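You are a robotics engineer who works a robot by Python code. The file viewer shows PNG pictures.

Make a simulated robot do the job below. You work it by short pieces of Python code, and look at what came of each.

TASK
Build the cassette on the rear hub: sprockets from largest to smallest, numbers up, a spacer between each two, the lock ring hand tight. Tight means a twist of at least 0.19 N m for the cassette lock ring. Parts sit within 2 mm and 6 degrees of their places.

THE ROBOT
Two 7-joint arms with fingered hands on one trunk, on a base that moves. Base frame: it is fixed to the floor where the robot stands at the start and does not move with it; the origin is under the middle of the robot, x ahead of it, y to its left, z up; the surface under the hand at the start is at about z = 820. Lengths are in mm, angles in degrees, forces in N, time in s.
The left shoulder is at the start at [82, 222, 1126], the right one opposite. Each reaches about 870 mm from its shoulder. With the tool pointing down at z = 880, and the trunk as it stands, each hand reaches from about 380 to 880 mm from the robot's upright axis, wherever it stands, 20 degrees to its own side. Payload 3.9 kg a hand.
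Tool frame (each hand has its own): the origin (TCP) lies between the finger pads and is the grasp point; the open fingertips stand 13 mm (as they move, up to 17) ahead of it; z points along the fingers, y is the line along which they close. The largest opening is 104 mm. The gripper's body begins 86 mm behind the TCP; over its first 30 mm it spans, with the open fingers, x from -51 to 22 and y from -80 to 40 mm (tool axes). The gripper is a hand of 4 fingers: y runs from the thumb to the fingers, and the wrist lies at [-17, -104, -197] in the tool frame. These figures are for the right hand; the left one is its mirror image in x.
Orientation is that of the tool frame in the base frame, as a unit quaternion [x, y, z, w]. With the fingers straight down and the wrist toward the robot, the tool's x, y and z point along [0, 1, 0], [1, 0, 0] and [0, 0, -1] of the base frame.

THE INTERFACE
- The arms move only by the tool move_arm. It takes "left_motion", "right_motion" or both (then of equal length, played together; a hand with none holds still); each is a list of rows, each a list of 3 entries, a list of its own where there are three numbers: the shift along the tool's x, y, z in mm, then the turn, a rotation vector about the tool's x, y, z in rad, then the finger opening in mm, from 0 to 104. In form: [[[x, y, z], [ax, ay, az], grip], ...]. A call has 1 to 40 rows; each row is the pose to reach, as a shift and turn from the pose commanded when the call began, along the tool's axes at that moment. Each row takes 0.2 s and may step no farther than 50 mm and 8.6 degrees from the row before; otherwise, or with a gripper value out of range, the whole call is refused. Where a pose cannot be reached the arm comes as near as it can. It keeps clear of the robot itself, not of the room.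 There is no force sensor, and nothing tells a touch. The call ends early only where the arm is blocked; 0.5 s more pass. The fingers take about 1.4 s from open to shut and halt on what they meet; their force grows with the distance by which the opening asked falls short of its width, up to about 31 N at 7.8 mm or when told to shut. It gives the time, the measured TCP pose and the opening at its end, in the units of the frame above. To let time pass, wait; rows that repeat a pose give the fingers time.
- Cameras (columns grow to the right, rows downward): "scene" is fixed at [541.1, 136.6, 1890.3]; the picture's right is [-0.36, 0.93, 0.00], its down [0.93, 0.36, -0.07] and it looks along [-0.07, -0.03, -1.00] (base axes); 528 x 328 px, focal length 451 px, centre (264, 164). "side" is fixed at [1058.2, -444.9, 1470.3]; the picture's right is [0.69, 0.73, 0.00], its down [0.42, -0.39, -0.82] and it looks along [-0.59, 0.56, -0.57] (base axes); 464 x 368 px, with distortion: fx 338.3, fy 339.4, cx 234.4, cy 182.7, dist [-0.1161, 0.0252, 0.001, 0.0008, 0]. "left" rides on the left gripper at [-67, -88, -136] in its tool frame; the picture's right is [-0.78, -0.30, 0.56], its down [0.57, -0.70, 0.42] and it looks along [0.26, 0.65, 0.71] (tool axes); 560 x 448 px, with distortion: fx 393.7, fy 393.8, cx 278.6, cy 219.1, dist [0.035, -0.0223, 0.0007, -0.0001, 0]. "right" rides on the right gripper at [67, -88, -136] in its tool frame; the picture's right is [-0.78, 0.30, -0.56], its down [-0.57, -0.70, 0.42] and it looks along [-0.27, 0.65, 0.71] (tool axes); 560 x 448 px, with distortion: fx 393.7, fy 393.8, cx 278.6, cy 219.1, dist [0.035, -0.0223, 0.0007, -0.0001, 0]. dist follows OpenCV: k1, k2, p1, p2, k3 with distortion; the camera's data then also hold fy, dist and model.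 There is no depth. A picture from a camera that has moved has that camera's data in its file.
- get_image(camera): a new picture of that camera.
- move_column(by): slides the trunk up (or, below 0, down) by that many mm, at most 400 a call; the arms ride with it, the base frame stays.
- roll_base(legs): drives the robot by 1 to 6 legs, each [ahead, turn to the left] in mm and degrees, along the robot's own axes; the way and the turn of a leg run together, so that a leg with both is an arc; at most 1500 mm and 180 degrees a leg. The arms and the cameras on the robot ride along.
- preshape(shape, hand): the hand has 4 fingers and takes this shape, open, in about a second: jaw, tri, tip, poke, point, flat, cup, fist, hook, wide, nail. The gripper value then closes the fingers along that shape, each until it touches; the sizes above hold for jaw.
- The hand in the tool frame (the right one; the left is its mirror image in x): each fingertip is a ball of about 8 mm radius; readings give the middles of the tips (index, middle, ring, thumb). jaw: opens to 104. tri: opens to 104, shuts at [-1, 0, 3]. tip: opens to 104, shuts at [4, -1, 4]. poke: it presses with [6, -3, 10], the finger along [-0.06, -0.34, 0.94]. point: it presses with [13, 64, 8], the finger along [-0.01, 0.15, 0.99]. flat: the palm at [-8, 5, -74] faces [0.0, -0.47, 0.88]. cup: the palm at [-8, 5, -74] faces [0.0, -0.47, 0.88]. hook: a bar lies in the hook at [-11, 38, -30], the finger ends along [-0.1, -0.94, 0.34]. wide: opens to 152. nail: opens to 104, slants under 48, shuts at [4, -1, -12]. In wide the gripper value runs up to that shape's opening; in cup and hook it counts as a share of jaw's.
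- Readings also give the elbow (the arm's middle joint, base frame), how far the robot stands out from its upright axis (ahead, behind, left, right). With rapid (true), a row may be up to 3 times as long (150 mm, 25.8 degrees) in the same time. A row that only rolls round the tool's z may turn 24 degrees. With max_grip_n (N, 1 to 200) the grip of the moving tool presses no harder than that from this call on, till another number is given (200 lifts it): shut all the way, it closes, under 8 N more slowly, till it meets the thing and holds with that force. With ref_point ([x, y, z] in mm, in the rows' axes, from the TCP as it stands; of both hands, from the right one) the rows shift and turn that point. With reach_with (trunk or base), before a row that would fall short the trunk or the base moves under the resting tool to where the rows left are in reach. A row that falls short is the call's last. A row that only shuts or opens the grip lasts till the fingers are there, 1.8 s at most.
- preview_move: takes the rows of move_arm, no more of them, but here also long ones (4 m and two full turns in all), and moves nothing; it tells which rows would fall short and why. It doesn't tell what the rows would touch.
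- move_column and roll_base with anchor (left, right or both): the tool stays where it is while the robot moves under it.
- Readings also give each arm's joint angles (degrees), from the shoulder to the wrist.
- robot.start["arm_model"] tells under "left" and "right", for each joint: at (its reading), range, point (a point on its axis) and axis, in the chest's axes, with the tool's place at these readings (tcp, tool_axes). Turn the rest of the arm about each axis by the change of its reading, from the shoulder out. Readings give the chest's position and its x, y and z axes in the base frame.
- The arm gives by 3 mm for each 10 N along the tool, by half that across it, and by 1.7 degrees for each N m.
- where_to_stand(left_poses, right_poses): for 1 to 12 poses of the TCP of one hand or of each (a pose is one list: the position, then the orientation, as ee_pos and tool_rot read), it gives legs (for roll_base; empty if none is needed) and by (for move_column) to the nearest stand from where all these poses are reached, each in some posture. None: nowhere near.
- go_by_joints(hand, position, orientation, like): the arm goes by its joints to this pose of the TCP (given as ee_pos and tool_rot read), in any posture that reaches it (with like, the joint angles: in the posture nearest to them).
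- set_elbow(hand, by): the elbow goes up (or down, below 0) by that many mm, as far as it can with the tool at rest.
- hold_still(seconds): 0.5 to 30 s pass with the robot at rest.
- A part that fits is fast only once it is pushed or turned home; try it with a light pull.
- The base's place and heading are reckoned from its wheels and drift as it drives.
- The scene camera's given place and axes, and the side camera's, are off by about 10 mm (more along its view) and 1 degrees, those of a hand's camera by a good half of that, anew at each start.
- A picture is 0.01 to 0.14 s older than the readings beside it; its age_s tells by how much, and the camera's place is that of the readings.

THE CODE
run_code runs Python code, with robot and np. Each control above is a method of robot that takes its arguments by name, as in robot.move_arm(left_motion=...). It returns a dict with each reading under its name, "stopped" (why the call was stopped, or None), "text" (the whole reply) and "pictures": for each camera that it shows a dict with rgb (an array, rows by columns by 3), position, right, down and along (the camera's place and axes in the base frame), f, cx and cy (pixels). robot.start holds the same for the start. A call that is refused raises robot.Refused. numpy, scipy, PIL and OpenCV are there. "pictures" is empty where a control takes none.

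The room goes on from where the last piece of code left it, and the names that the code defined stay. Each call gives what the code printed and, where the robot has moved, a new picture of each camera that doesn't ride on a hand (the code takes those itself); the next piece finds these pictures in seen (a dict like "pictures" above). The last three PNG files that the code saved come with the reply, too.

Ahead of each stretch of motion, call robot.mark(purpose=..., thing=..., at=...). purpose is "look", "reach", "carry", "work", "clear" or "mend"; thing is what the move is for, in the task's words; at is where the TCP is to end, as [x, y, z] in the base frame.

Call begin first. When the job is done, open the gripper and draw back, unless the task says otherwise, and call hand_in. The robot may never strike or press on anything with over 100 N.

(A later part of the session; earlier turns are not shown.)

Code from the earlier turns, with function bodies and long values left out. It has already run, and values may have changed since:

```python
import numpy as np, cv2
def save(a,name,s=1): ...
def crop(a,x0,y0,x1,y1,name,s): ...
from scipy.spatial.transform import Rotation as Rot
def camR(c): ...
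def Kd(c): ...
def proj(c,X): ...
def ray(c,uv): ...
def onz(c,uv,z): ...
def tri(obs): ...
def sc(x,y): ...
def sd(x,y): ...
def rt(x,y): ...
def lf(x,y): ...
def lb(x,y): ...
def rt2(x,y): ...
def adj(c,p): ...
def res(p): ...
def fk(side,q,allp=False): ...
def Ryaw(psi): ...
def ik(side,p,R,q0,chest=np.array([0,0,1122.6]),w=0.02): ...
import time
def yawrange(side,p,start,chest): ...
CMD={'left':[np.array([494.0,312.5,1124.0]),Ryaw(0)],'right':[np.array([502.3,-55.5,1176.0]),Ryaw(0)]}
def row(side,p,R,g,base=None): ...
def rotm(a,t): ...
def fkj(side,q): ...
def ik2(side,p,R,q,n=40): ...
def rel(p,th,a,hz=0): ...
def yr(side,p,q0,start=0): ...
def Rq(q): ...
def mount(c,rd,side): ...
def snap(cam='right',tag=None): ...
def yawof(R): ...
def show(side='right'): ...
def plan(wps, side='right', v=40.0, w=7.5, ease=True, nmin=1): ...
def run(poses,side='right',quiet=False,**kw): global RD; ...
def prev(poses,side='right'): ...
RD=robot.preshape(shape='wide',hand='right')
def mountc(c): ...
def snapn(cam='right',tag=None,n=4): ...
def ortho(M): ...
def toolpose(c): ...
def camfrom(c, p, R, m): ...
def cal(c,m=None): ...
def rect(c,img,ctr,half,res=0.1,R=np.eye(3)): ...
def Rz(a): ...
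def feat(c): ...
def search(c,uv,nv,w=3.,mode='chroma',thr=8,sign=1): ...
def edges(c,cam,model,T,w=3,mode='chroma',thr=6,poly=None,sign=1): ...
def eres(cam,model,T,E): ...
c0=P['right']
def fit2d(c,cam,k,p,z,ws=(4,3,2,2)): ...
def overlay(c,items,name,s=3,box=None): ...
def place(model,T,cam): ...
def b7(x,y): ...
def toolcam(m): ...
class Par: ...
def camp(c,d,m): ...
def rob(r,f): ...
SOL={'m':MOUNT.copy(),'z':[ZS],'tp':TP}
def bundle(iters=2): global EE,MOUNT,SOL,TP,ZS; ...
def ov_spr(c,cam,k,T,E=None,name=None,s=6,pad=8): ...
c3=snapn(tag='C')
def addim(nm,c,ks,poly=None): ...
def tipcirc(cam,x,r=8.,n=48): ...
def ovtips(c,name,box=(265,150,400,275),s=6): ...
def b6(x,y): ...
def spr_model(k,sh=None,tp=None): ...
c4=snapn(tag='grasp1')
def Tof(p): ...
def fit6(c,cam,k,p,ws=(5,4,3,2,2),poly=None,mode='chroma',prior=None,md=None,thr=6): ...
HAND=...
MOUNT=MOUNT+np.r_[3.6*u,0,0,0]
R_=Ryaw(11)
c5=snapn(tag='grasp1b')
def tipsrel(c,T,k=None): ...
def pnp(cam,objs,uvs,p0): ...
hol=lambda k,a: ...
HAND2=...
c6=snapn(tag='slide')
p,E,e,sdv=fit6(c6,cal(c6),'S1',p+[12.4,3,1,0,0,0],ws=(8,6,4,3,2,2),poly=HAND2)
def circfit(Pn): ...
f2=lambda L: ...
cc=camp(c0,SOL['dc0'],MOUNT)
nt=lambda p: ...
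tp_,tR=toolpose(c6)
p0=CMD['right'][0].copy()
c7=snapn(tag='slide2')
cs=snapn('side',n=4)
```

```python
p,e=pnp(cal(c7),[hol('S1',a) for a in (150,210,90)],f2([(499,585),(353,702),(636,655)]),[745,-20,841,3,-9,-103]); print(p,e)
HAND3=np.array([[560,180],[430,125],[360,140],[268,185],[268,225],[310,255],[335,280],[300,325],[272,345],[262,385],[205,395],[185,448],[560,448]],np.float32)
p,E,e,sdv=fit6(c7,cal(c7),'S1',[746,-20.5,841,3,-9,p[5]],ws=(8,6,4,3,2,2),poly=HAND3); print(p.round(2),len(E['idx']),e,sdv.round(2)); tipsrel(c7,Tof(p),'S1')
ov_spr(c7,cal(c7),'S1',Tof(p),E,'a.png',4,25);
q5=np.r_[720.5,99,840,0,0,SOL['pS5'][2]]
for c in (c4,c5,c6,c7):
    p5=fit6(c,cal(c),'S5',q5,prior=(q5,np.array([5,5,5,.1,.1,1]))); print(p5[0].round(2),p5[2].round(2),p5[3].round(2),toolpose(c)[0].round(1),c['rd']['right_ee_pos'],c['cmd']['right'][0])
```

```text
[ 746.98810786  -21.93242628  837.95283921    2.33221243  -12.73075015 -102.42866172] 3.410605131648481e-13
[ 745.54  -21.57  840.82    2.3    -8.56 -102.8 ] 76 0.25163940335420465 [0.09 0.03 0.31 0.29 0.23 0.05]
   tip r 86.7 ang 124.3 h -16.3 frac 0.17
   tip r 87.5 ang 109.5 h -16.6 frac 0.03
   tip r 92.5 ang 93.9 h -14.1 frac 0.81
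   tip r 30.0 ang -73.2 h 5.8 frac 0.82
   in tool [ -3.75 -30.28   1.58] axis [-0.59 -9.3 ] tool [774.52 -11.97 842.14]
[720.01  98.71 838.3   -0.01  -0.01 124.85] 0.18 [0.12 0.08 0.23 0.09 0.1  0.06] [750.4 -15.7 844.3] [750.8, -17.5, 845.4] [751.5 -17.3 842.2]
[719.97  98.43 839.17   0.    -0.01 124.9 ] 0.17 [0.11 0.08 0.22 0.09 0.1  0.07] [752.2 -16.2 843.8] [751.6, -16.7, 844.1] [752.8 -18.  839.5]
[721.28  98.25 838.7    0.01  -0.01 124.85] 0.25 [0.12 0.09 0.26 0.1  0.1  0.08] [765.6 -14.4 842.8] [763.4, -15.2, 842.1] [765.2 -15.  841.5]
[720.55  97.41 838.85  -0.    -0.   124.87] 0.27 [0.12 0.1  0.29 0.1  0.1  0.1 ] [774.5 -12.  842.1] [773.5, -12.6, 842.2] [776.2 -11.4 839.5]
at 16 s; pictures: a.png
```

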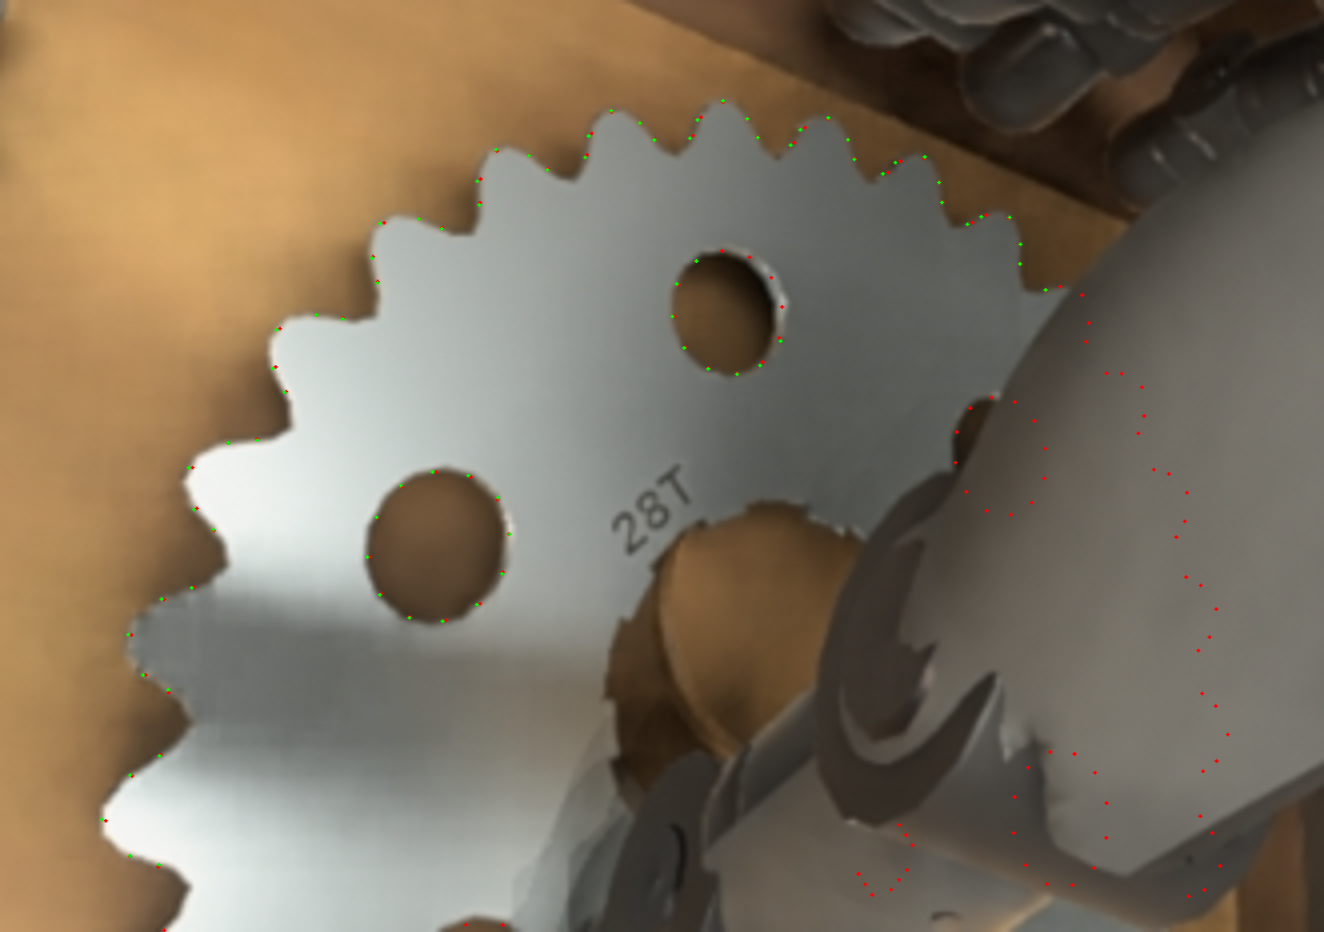

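```python
e20=np.array([np.cos(np.radians(20)),np.sin(np.radians(20)),0]); ey=R_[:,1]
tgt=np.array([745.7,-21.4,850.])+18*e20-57.5*ey
robot.mark(purpose="mend",thing="largest sprocket (28T)",at=list(tgt+9*e20))
p0=CMD['right'][0].copy()
run(plan([([p0[0]-2,p0[1],858],11,100),([p0[0]-18,p0[1]-3,868],11,100),([tgt[0]+4,tgt[1]+1,864],11,100),(tgt,11,100)],v=14))
c8=snapn(tag='level')
save(c8['rgb'],'right.png',2)
cs=snapn('side',n=4); crop(cs['rgb'],230,230,330,320,'b.png',10)
```

```text
t 18.1 stop None pos [705.0, -27.1, 852.7] d [-1.2 -0.9  2.7] yaw 11.1 drot [ 0.05 -0.48  0.12] grip 100.6
   tips [[11.7, 56.6, 3.7], [-10.8, 59.3, 4.0], [-35.5, 57.7, 1.7], [0.0, -59.4, 1.8]] q [49.9, 84.7, -56.3, 101.4, -120.1, 55.3, -125.0] elbow [426.8, -347.0, 1137.8] chest [36.4, 8.1, 1121.5]
at 18 s; pictures: scene, side, right.png, b.png
```

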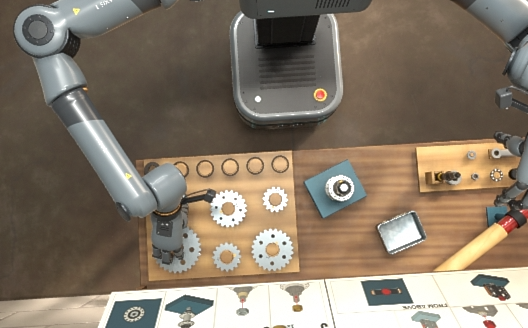

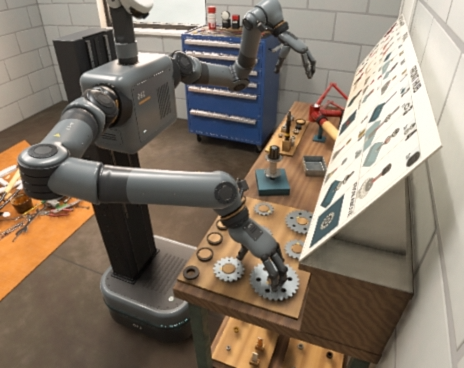

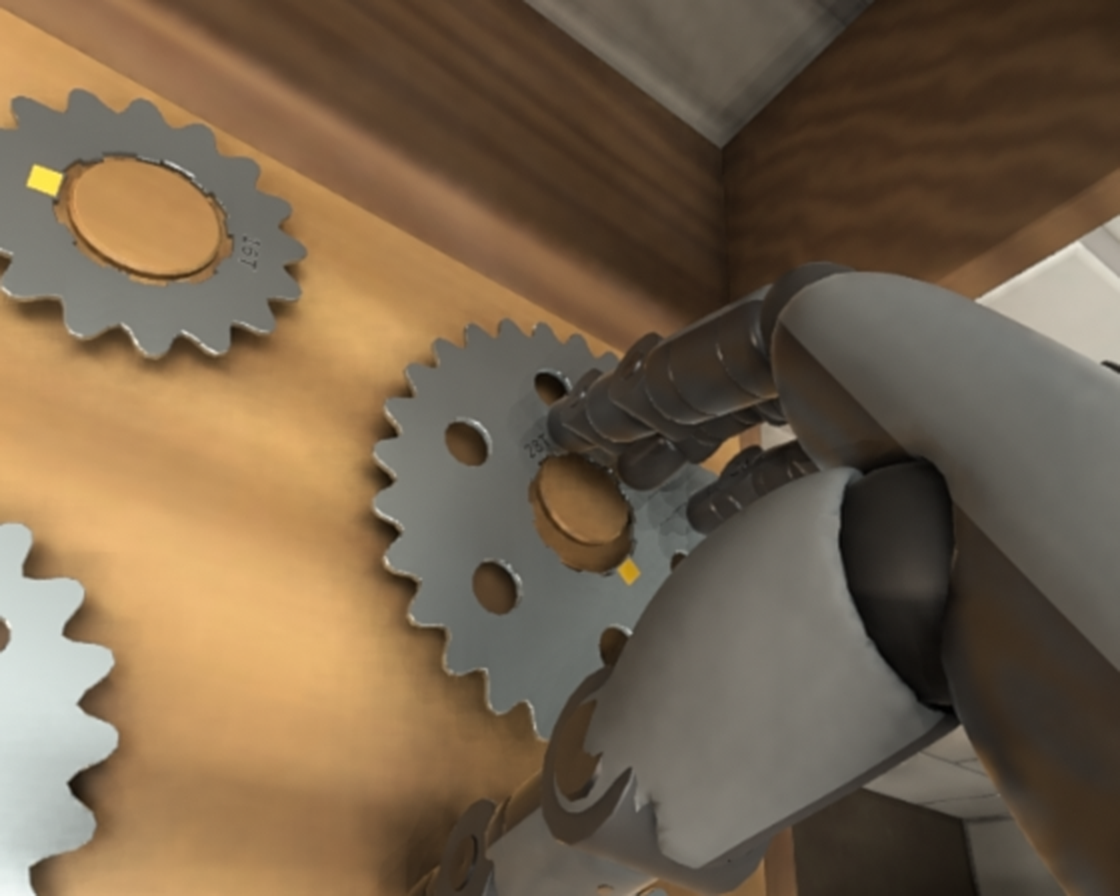

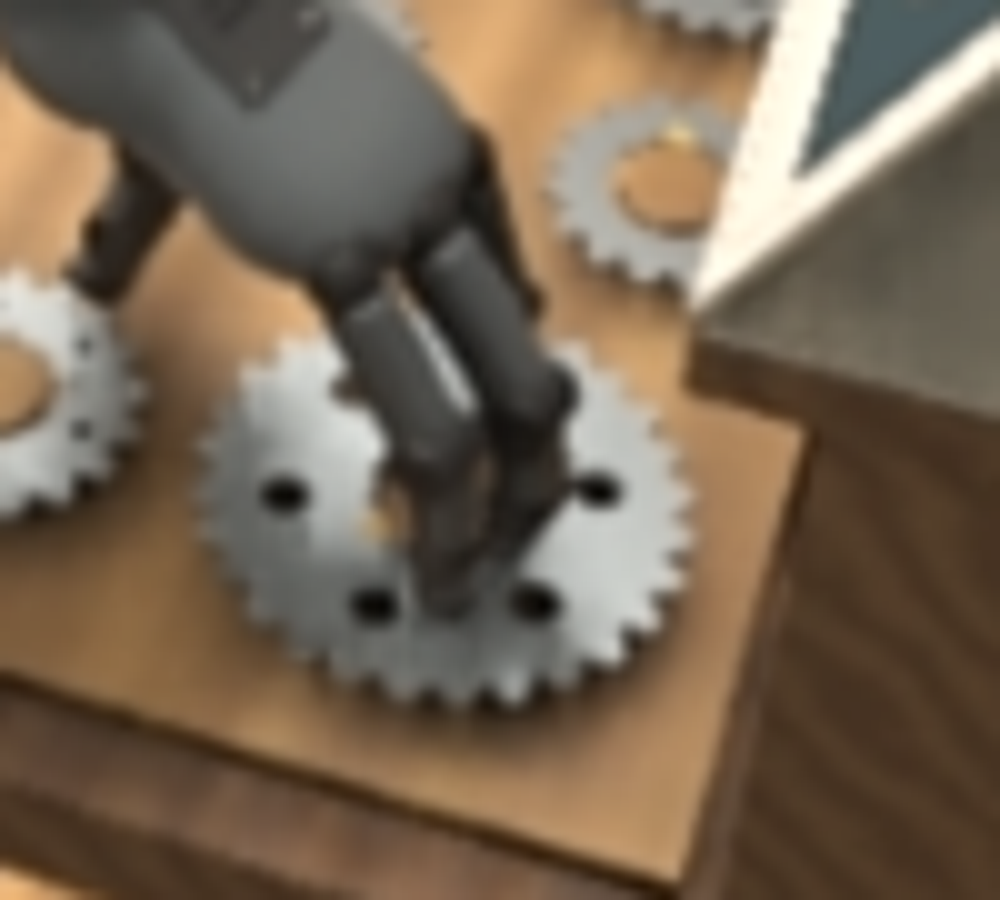

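```python
p,e=pnp(cal(c8),[hol('S1',a) for a in (150,210,270)],f2([(551,387),(467,442),(497,587)]),[746,-21,842,0,0,-103]); print(p,e)
p,E,e,sdv=fit6(c8,cal(c8),'S1',[746,-21,841.5,0,0,-103],ws=(6,4,3,2,2),poly=HAND3); print(p.round(2),len(E['idx']),e,sdv.round(2)); tipsrel(c8,Tof(p),'S1')
ov_spr(c8,cal(c8),'S1',Tof(p),E,'a.png',6,15);
p5=fit6(c8,cal(c8),'S5',q5,prior=(q5,np.array([5,5,5,.1,.1,1]))); print(p5[0].round(2),p5[2].round(2),p5[3].round(2))
p8=p
```

```text
[ 746.82990958  -19.88483038  841.5716001     1.31175795   -0.24093954 -101.50556586] 4.775131401402177e-10
[ 746.67  -20.54  842.13    0.28    0.44 -102.5 ] 93 0.24230258875075358 [0.12 0.04 0.13 0.1  0.1  0.06]
   tip r 21.5 ang 155.7 h 7.9 frac 0.62
   tip r 20.4 ang 90.3 h 7.8 frac 0.53
   tip r 36.9 ang 51.2 h 10.3 frac 0.49
   tip r 100.1 ang -67.9 h 8.0 frac 0.23
   in tool [-2.65 40.48 11.44] axis [-0.48  0.92] tool [706.34 -25.79 853.18]
[721.32  98.45 838.56  -0.15   0.1  124.99] 0.2 [0.13 0.08 0.17 0.08 0.08 0.05]
at 18 s; pictures: a.png
```

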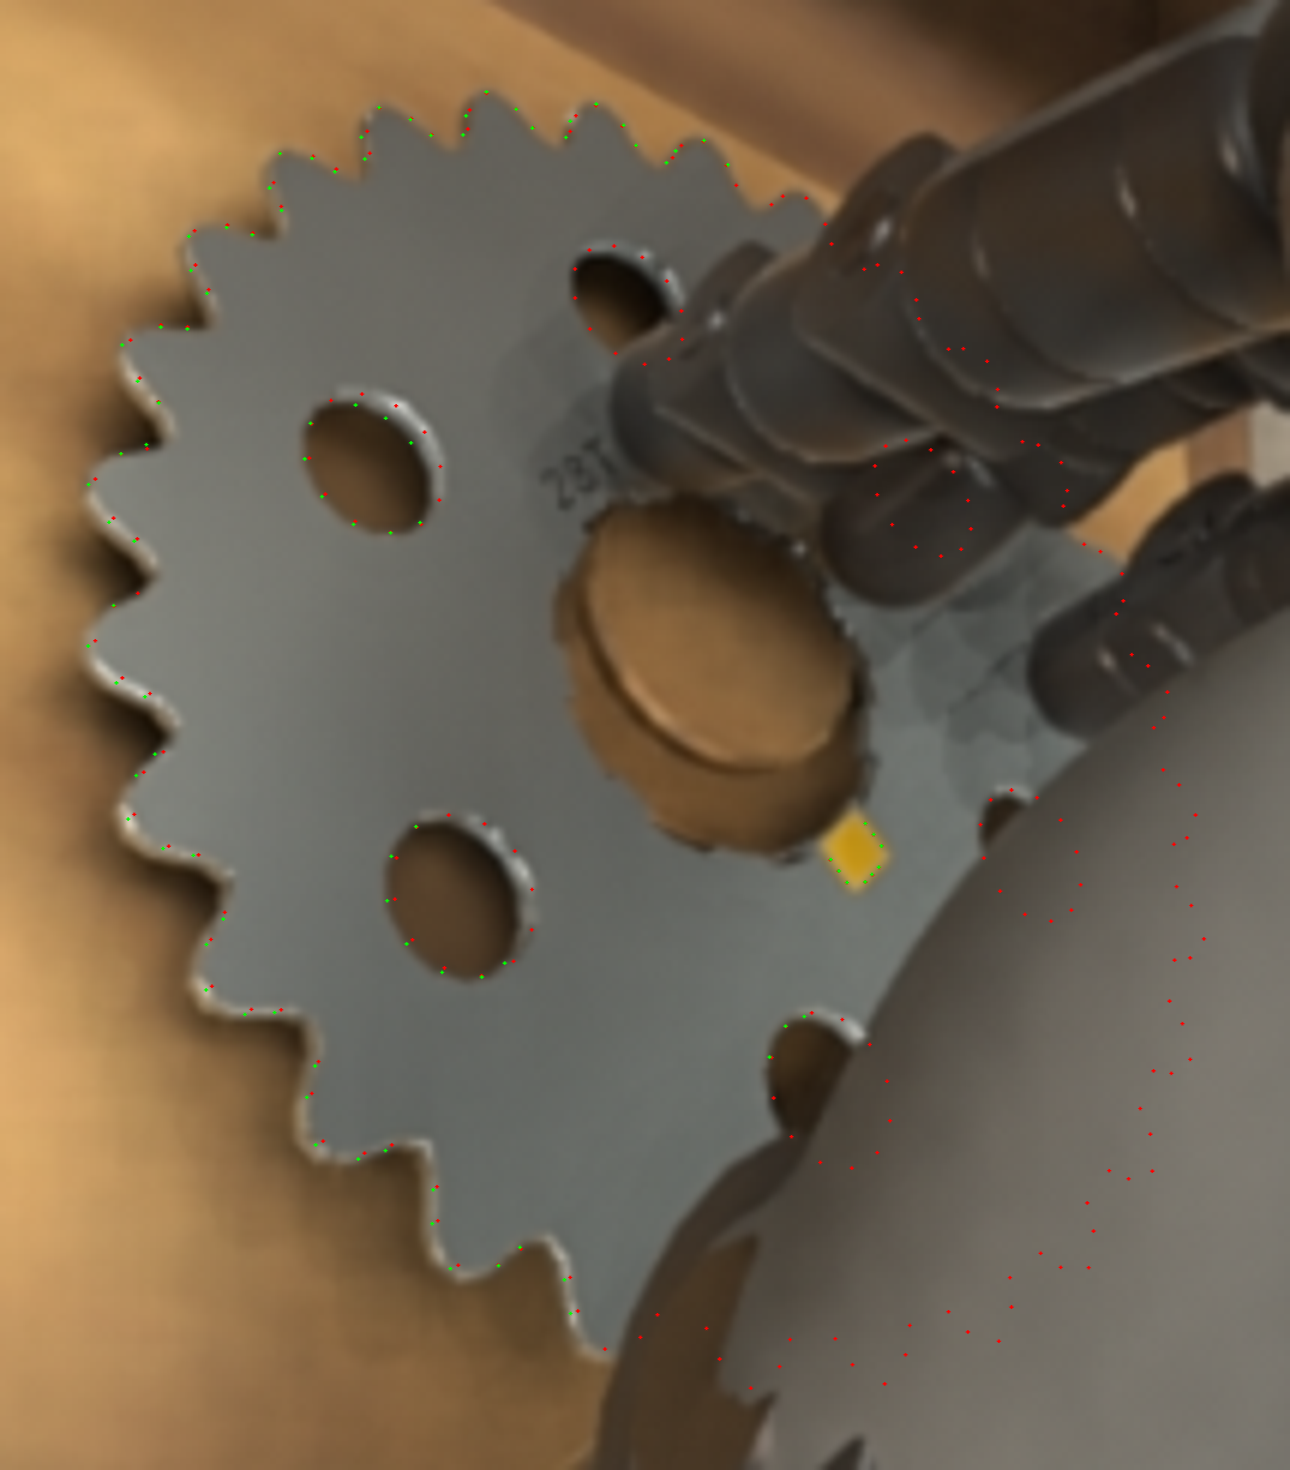

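```python
p0=CMD['right'][0].copy()
run([(p0+np.array([9.0*f,2.7*f,0.6*min(1,2*f)]),R_,100) for f in (.15,.45,.8,1)])
c9=snapn(tag='pull')
p,E,e,sdv=fit6(c9,cal(c9),'S1',p8+[8,2.4,0,0,0,0],ws=(8,6,4,3,2,2),poly=HAND3); print(p.round(2),len(E['idx']),e,sdv.round(2)); tipsrel(c9,Tof(p),'S1')
ov_spr(c9,cal(c9),'S1',Tof(p),E,'a.png',5,15);
p5=fit6(c9,cal(c9),'S5',q5,prior=(q5,np.array([5,5,5,.1,.1,1]))); print(p5[0].round(2),p5[2].round(2),p5[3].round(2))
```

```text
t 19.4 stop None pos [714.0, -24.6, 853.5] d [-1.2 -1.1  2.9] yaw 11.1 drot [-0.03 -0.57  0.12] grip 100.7
   tips [[11.7, 56.6, 3.7], [-11.3, 56.8, 4.7], [-35.5, 57.7, 1.7], [0.0, -59.4, 1.8]] q [50.5, 83.3, -56.4, 99.3, -119.8, 55.3, -126.4] elbow [434.0, -340.3, 1130.8] chest [36.4, 8.1, 1121.3]
[ 750.23  -17.67  819.23    1.25   26.27 -103.88] 19 0.3472332225439542 [0.37 0.15 0.48 0.14 0.15 0.09]
   tip r 17.2 ang -172.2 h 36.0 frac 0.11
   tip r 8.3 ang 63.4 h 37.6 frac 0.44
   tip r 30.5 ang 32.7 h 43.2 frac 0.05
   tip r 100.2 ang -66.2 h -12.0 frac 0.36
   in tool [-0.97 35.83 35.28] axis [-6.07 25.15] tool [714.56 -23.71 854.16]
[720.86  97.47 840.05  -0.04   0.01 124.87] 0.14 [0.13 0.08 0.18 0.08 0.08 0.05]
at 20 s; pictures: scene, side, a.png
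```

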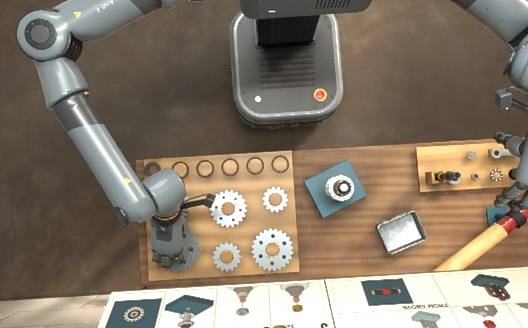

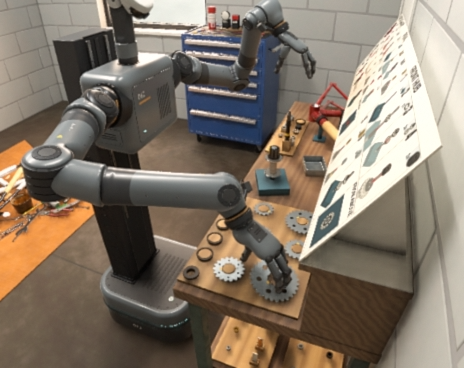

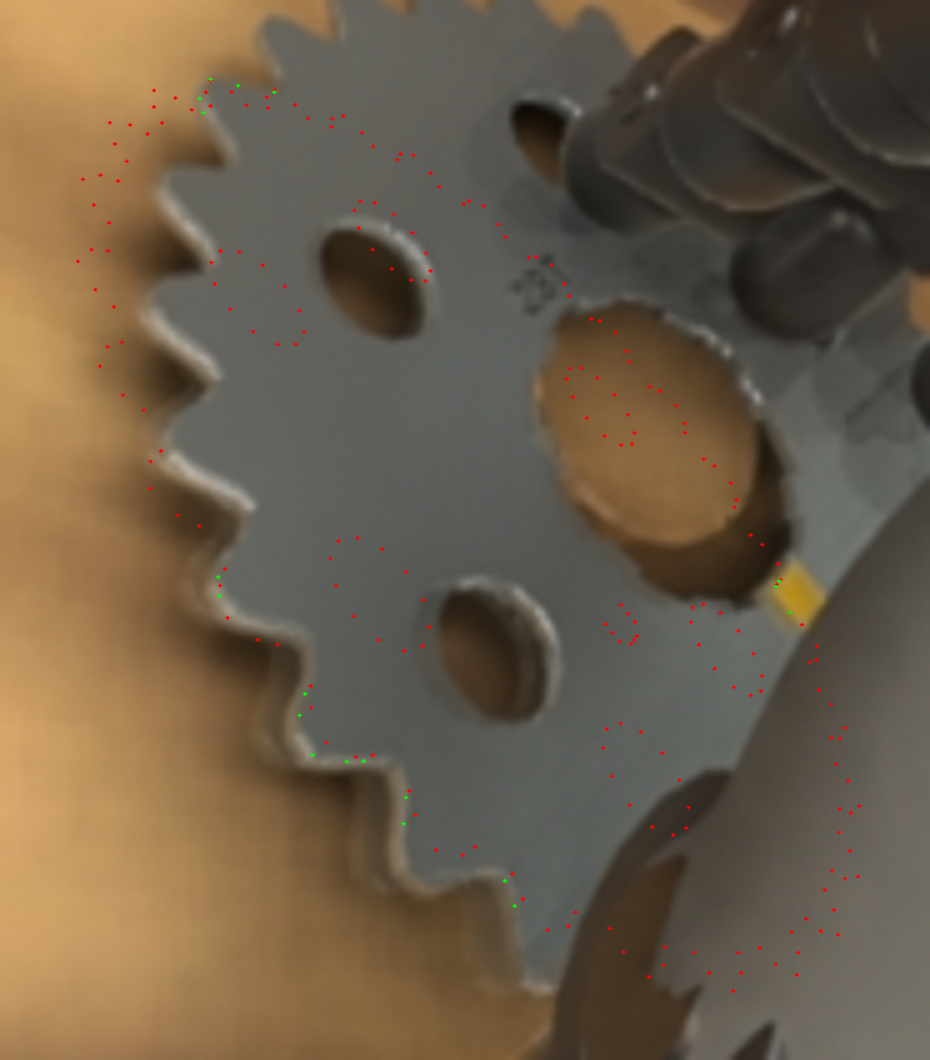

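```python
c9=snapn(tag='pull',n=3)
save(c9['rgb'],'right.png',2)
cs=snapn('side',n=4); crop(cs['rgb'],230,230,330,320,'b.png',10)
best=None
for ty in (4,8,12,16):
  for dx in (2,5,8):
    o=fit6(c9,cal(c9),'S1',p8+[dx,dx*.3,0,-ty*.3,ty,0],ws=(5,4,3,2,2),poly=HAND3)
    if best is None or len(o[1]['idx'])/(o[2]+.2)>len(best[1]['idx'])/(best[2]+.2): best=o
p,E,e,sdv=best; print(p.round(2),len(E['idx']),e,sdv.round(2)); tipsrel(c9,Tof(p),'S1')
ov_spr(c9,cal(c9),'S1',Tof(p),E,'a.png',5,15);
```

```text
[746.87 -22.49 846.71  -0.35   9.37 -99.48] 74 0.2785578302485969 [0.2  0.05 0.24 0.12 0.11 0.09]
   tip r 29.2 ang 146.3 h 7.4 frac 0.89
   tip r 24.8 ang 96.6 h 7.0 frac 0.02
   tip r 38.7 ang 59.6 h 10.7 frac 0.14
   tip r 91.1 ang -72.6 h -10.1 frac 0.86
   in tool [-5.17 31.95  7.37] axis [-1.44  9.69] tool [714.47 -23.6  853.82]
at 20 s; pictures: right.png, b.png, a.png
```

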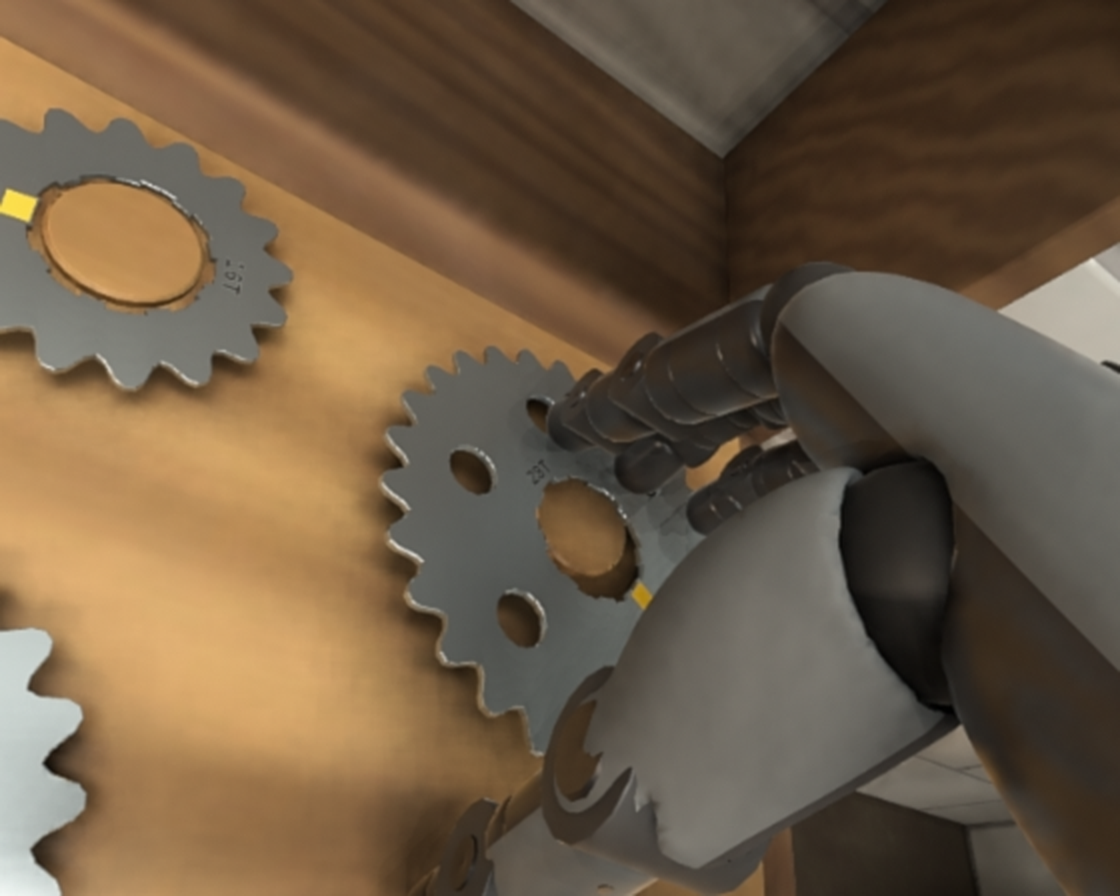

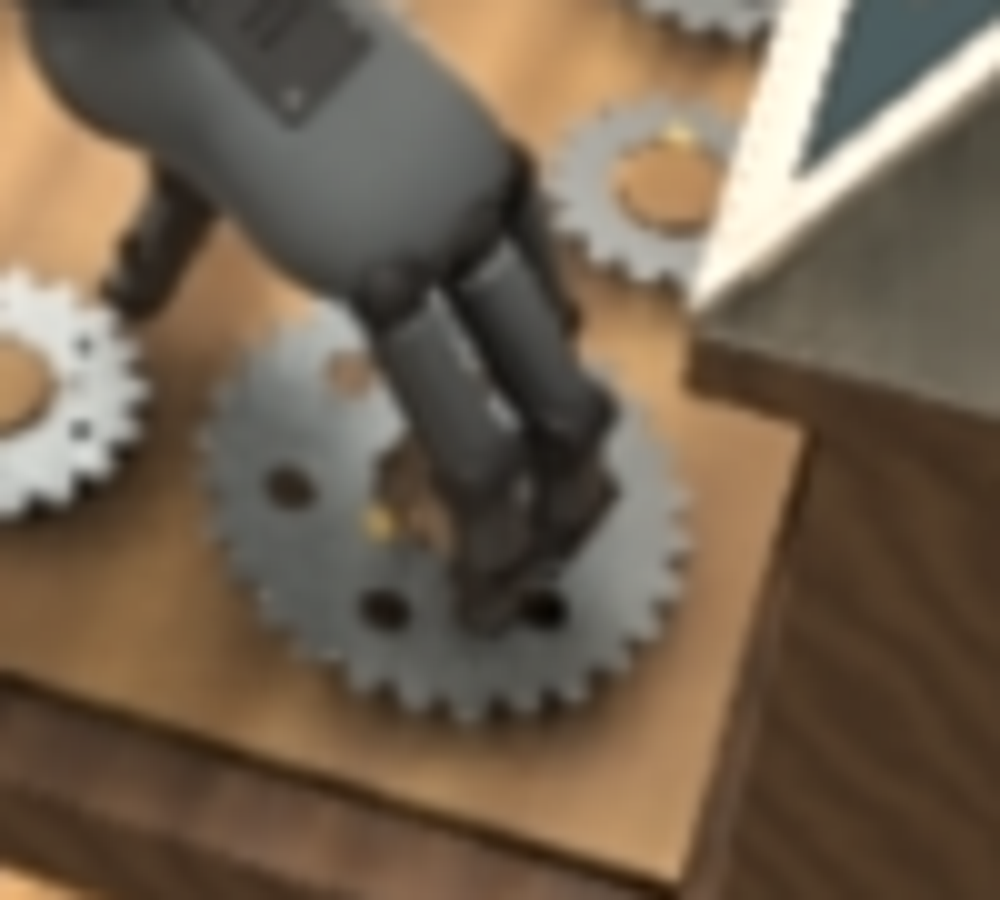

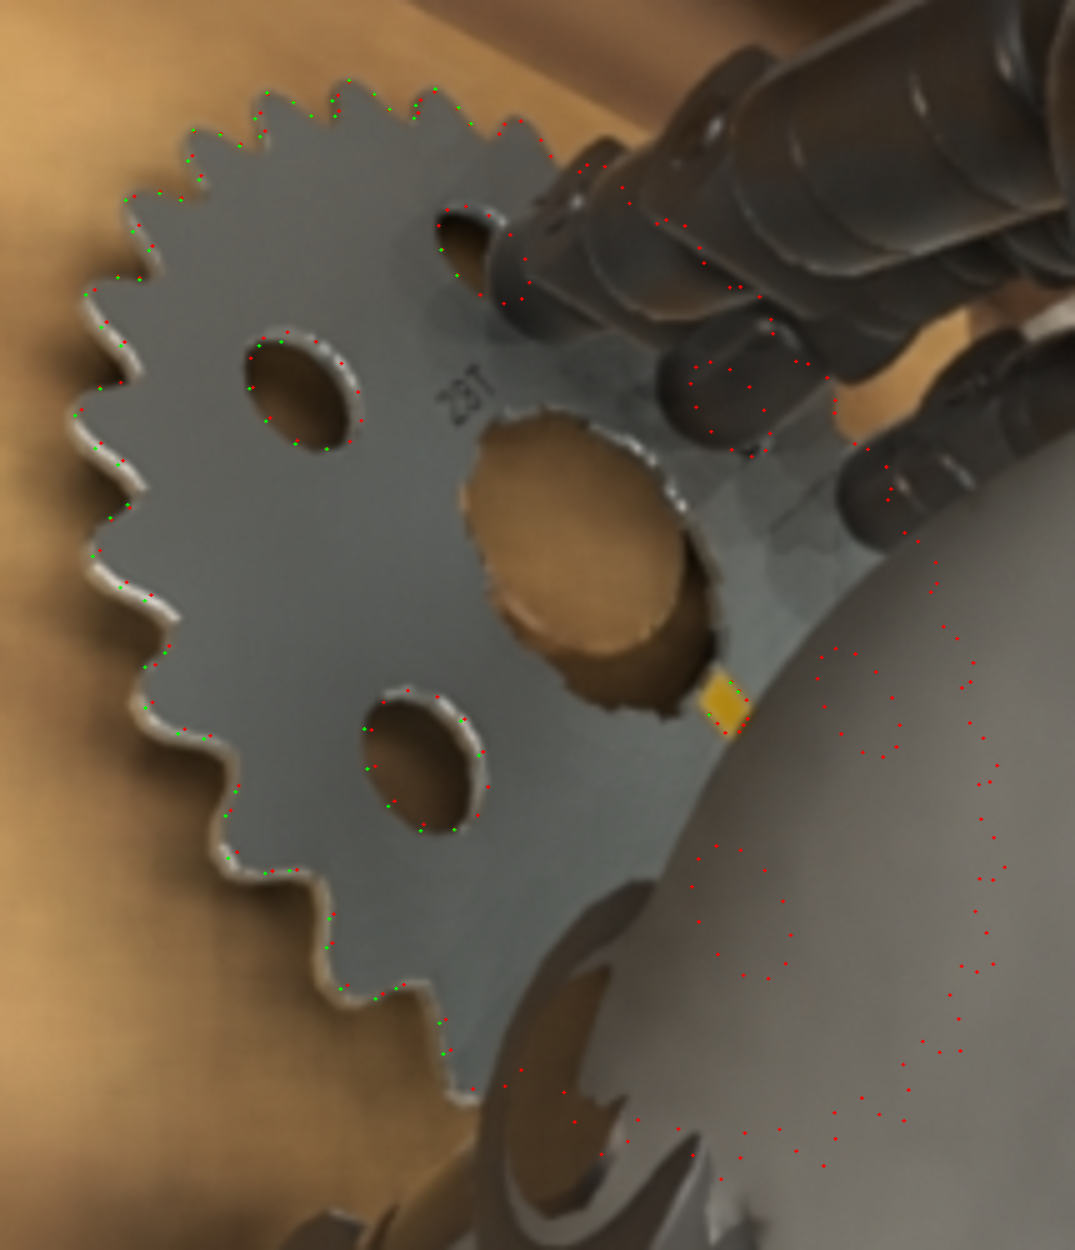

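```python
robot.mark(purpose="mend",thing="largest sprocket (28T)",at=[750,-22.5,850.8])
run(plan([([717.5,-23.6,853.0],12,100),([741.0,-26.0,850.8],20,100)],v=6,w=2.5))
c10=snapn(tag='pre-push',n=1)
time.sleep(.3)
c10=snapn(tag='pre-push',n=3)
def gridfit(c,k,inits,poly,ws=(5,4,3,2,2)):
    best=None
    for q in inits:
        try: o=fit6(c,cal(c),k,q,ws=ws,poly=poly)
        except Exception as ex: continue
        if best is None or len(o[1]['idx'])/(o[2]+.2)>len(best[1]['idx'])/(best[2]+.2): best=o
    return best
p,E,e,sdv=gridfit(c10,'S1',[[747+dx,-22,842+ty*.4,-ty*.3,ty,-100+da] for ty in (2,5,8) for dx in (0,4) for da in (-3,0,3)],HAND3)
print(p.round(2),len(E['idx']),e,sdv.round(2)); tipsrel(c10,Tof(p),'S1')
ov_spr(c10,cal(c10),'S1',Tof(p),E,'a.png',4,25);
cs=snapn('side',n=4); crop(cs['rgb'],230,230,330,320,'b.png',10)
```

```text
t 21.2 stop None pos [739.2, -26.5, 853.1] d [-1.8 -0.5  2.3] yaw 20.1 drot [ 0.09 -0.07  0.11] grip 100.1
   tips [[11.7, 56.6, 3.7], [-10.8, 57.7, 4.0], [-35.5, 57.7, 1.7], [0.0, -59.4, 1.8]] q [50.0, 81.7, -56.5, 91.0, -110.7, 48.2, -144.7] elbow [436.3, -338.1, 1126.9] chest [36.7, 8.3, 1123.3]
[747.43 -24.65 843.49   1.02   5.76 -94.27] 90 0.3165348603830258 [0.12 0.03 0.21 0.15 0.11 0.05]
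   tip r 50.7 ang 128.8 h 7.8 frac 0.53
   tip r 51.1 ang 103.3 h 8.8 frac 0.54
   tip r 60.6 ang 79.8 h 12.3 frac 0.71
   tip r 66.6 ang -66.4 h -0.1 frac 0.35
   in tool [-0.66  6.97  7.72] axis [-2.88  5.15] tool [740.65 -26.43 851.19]
at 21 s; pictures: scene, side, a.png, b.png
```

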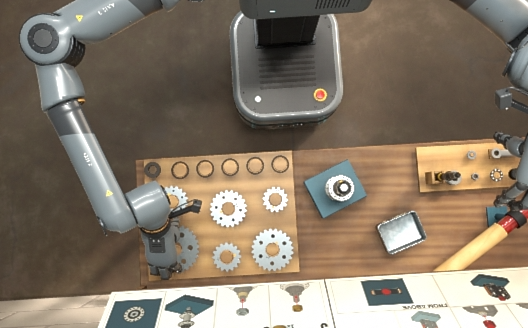

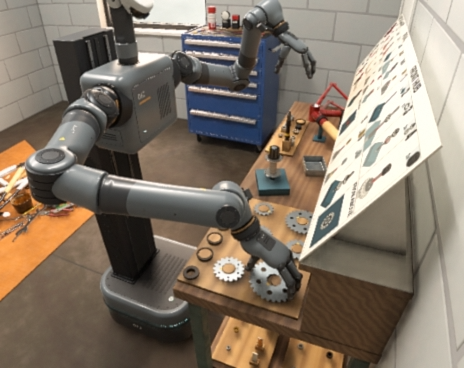

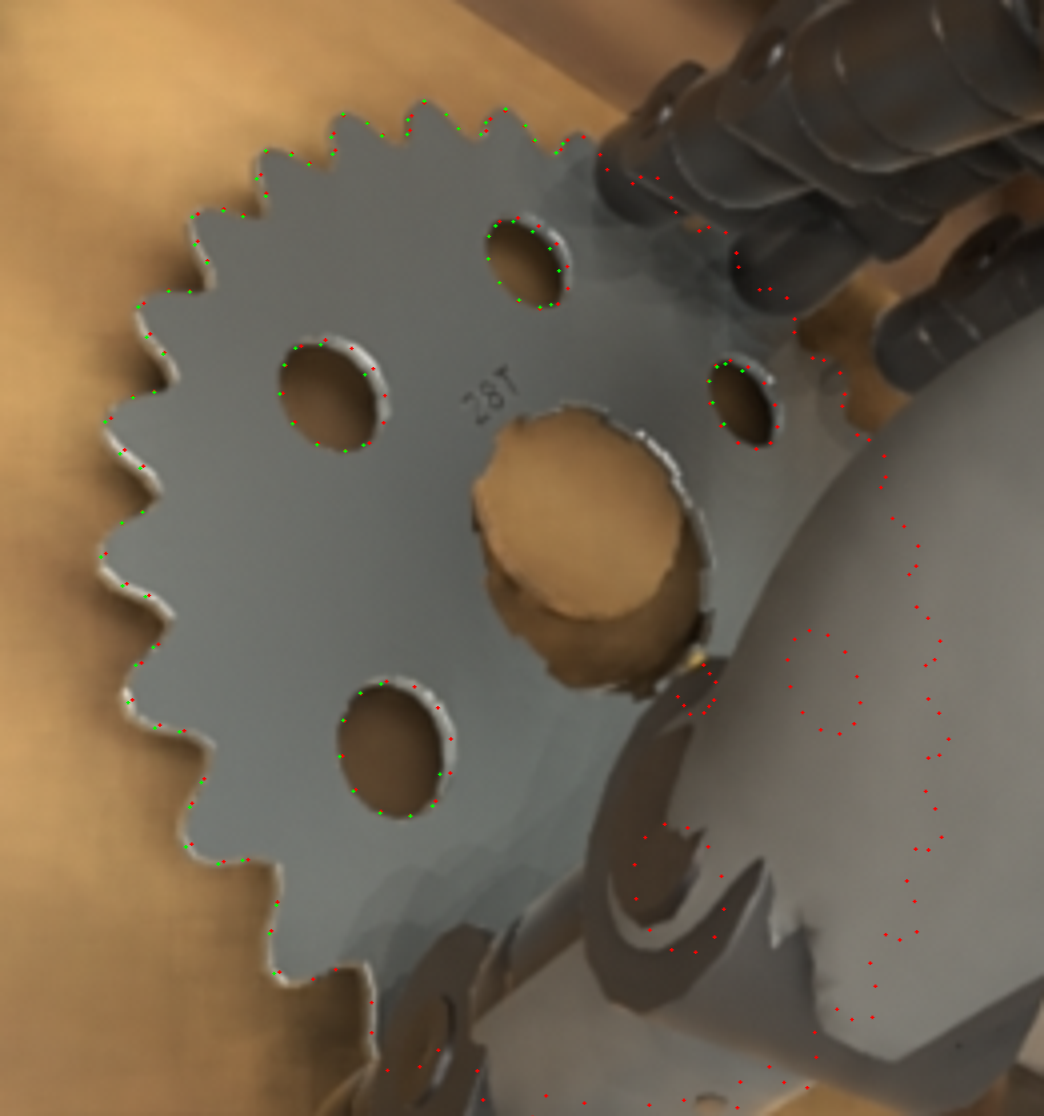

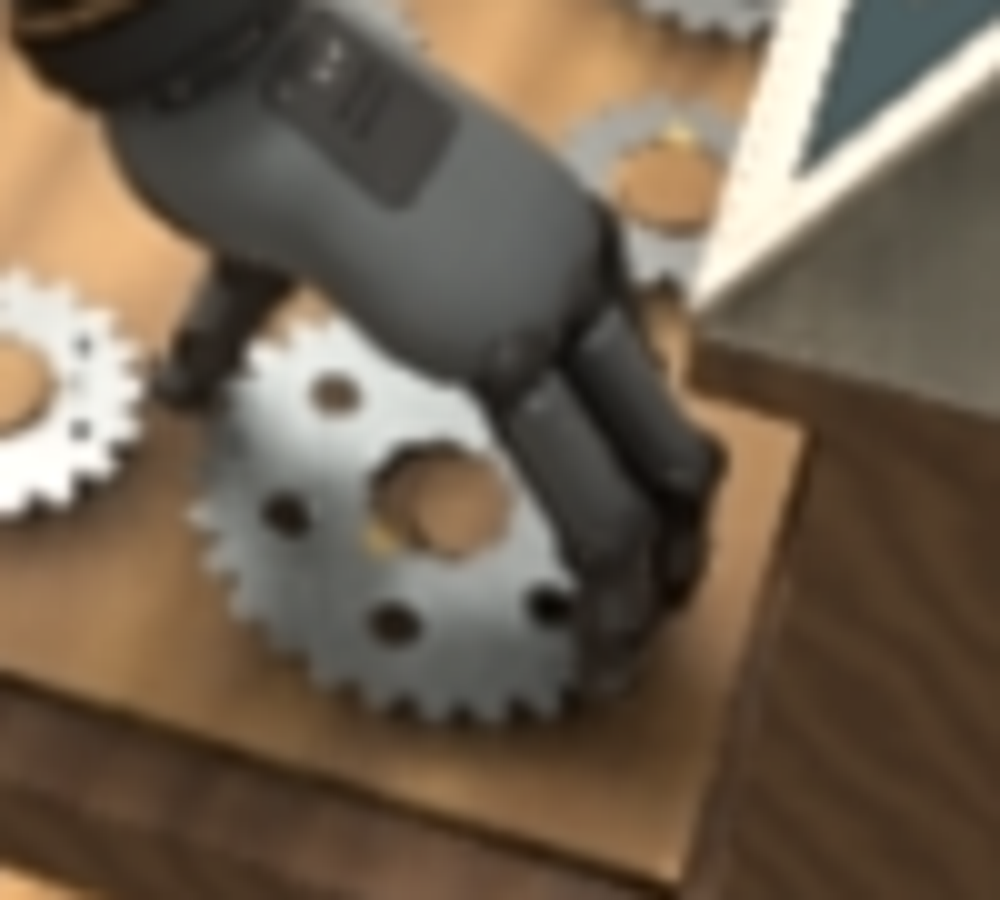

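```python
p0=CMD['right'][0].copy(); R_=Ryaw(20)
run([(p0+2.0*e20+np.array([7.0*f,6.6*f,-0.3*f]),R_,100) for f in (0,.3,.65,1)])
time.sleep(.3)
c11=snapn(tag='push',n=3)
p,E,e,sdv=gridfit(c11,'S1',[[747.4+7*f,-24.6+6.3*f,840+ty*.4,0,ty,-94+da] for ty in (0,3,6) for f in (.5,1) for da in (-4,0,4)],HAND3)
print(p.round(2),len(E['idx']),e,sdv.round(2)); tipsrel(c11,Tof(p),'S1')
ov_spr(c11,cal(c11),'S1',Tof(p),E,'a.png',4,25);
cs=snapn('side',n=4); crop(cs['rgb'],230,230,330,320,'b.png',10)
```

```text
t 22.3 stop None pos [749.1, -19.6, 850.2] d [-0.8 -0.9 -0.3] yaw 20.0 drot [ 0.    0.   -0.05] grip 99.6
   tips [[11.7, 56.6, 3.7], [-10.9, 56.9, 3.9], [-35.5, 57.7, 1.7], [0.0, -59.4, 1.8]] q [51.0, 79.6, -56.6, 88.4, -110.8, 48.8, -145.6] elbow [440.0, -324.8, 1120.6] chest [37.1, 8.4, 1123.3]
[754.24 -20.03 838.83   0.02   1.65 -94.05] 98 0.31103281073406447 [0.1  0.03 0.18 0.15 0.12 0.05]
   tip r 54.8 ang 128.3 h 8.5 frac 0.49
   tip r 54.2 ang 104.4 h 8.5 frac 0.62
   tip r 63.7 ang 82.1 h 11.0 frac 0.90
   tip r 63.0 ang -67.6 h 7.3 frac 0.25
   in tool [-1.74  3.3  10.87] axis [-0.55  1.57] tool [750.54 -19.53 849.7 ]
at 22 s; pictures: scene, side, a.png, b.png
```

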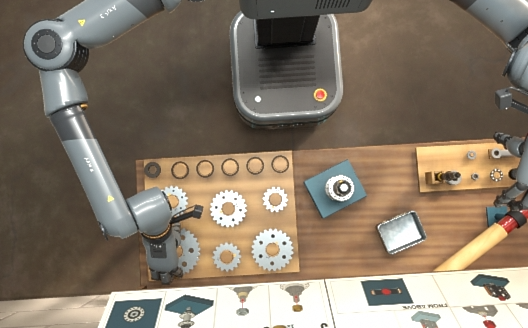

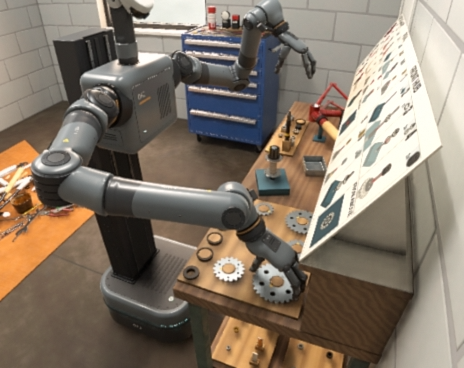

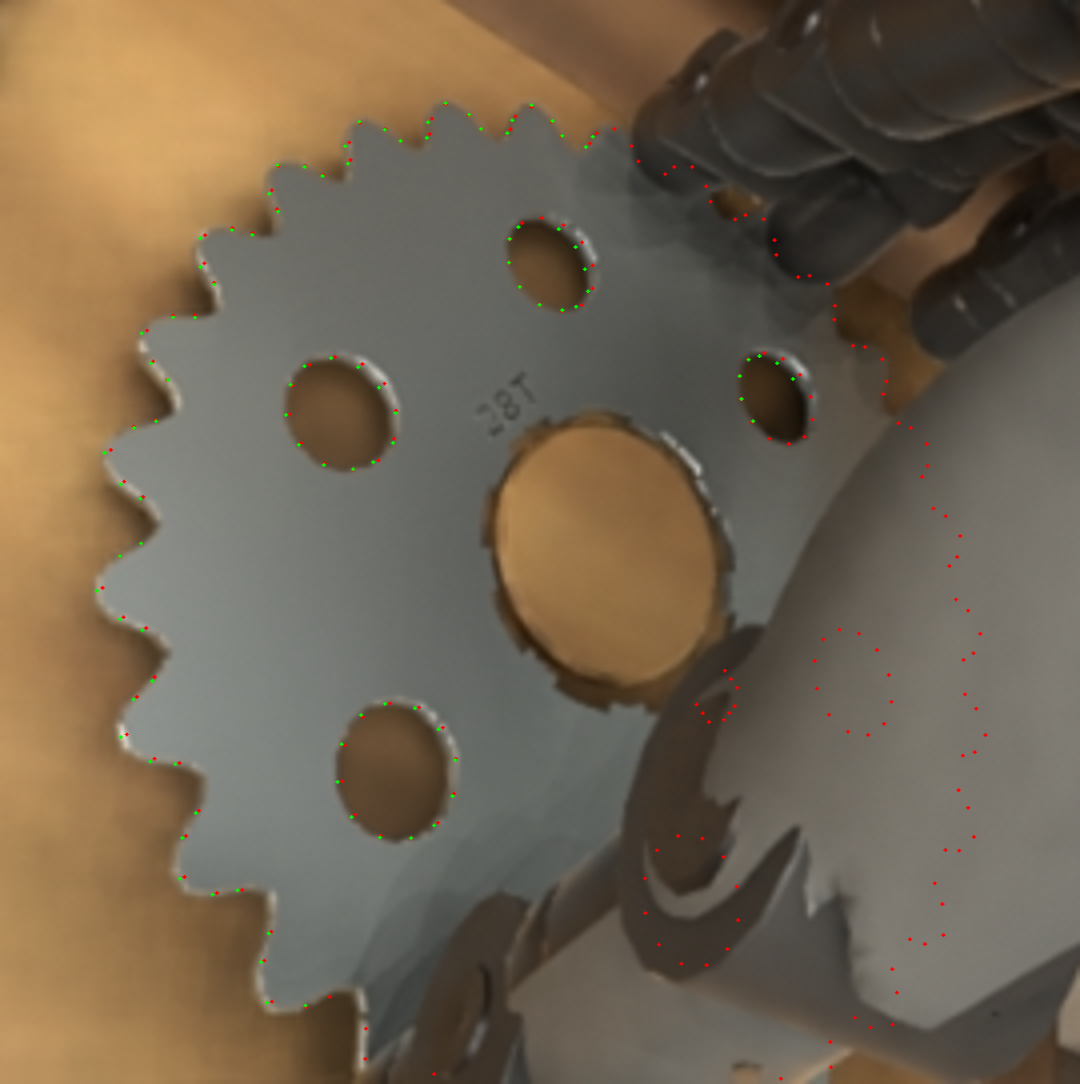

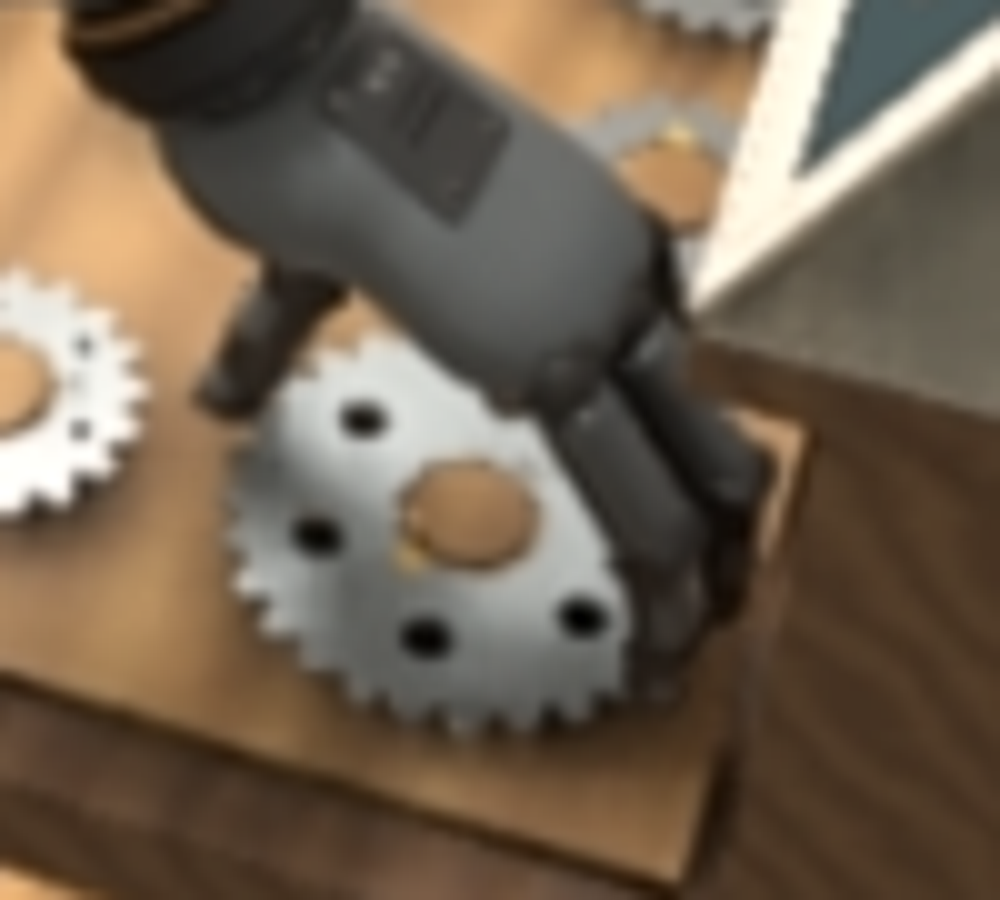

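```python
def Rt(psi,th=0.,ph=0.):
    # th>0: thumb side lower; ph>0: +x side lower
    return Ryaw(psi)@Rot.from_rotvec(np.radians([-th,0,0])).as_matrix()@Rot.from_rotvec(np.radians([0,-ph,0])).as_matrix()
print((Rt(0,1.3)@[0,-64,0]).round(2),(Rt(0,0,1)@[60,0,0]).round(2))
p0=CMD['right'][0].copy(); g=p0+R_@np.array([-1.9,3.3,0]); g[2]=838.6
robot.mark(purpose="reach",thing="largest sprocket (28T)",at=list(g))
Rg=Rt(23,1.3)
run([(np.r_[(p0[:2]+g[:2])/2,851],Rt(21.5,.6),130),(np.r_[g[:2],850],Rg,130),(np.r_[g[:2],846],Rg,130),(np.r_[g[:2],841],Rg,128),(g,Rg,126)])
c12=snapn(tag='pregrasp',n=4)
p,E,e,sdv=gridfit(c12,'S1',[[754,-20,839,0,0,-94]],HAND)
print(p.round(2),len(E['idx']),e,sdv.round(2)); tipsrel(c12,Tof(p),'S1')
ov_spr(c12,cal(c12),'S1',Tof(p),E,'a.png',4,35);
p5=fit6(c12,cal(c12),'S5',q5,prior=(q5,np.array([5,5,5,.1,.1,1]))); print(p5[0].round(2),p5[2].round(2),p5[3].round(2))
```

```text
[-63.98   0.    -1.45] [ 0.   59.99 -1.05]
t 23.6 stop None pos [752.6, -21.3, 839.1] d [-1.  -1.9  0.5] yaw 23.1 drot [-0.09 -0.04  0.1 ] grip 126.0
   tips [[14.5, 69.7, -4.3], [-10.7, 71.1, -2.9], [-36.5, 70.5, -4.9], [0.0, -71.2, -3.8]] q [49.5, 79.1, -56.9, 87.2, -110.0, 44.8, -149.7] elbow [439.4, -330.3, 1117.1] chest [37.0, 8.3, 1123.3]
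[754.64 -19.71 838.93  -0.08   0.46 -93.8 ] 91 0.3429789554038692 [0.1  0.03 0.17 0.15 0.12 0.05]
   tip r 71.6 ang 128.5 h 6.5 frac 0.50
   tip r 72.4 ang 108.3 h 5.2 frac 0.93
   tip r 79.8 ang 89.6 h 7.3 frac 0.48
   tip r 70.7 ang -63.0 h 1.7 frac 0.61
   in tool [ 0.13 -0.62  0.08] axis [-0.18  1.75] tool [755.26 -19.59 839.03]
[722.14  98.63 837.98  -0.06   0.04 124.98] 0.23 [0.12 0.11 0.19 0.09 0.09 0.07]
at 24 s; pictures: scene, side, a.png
```

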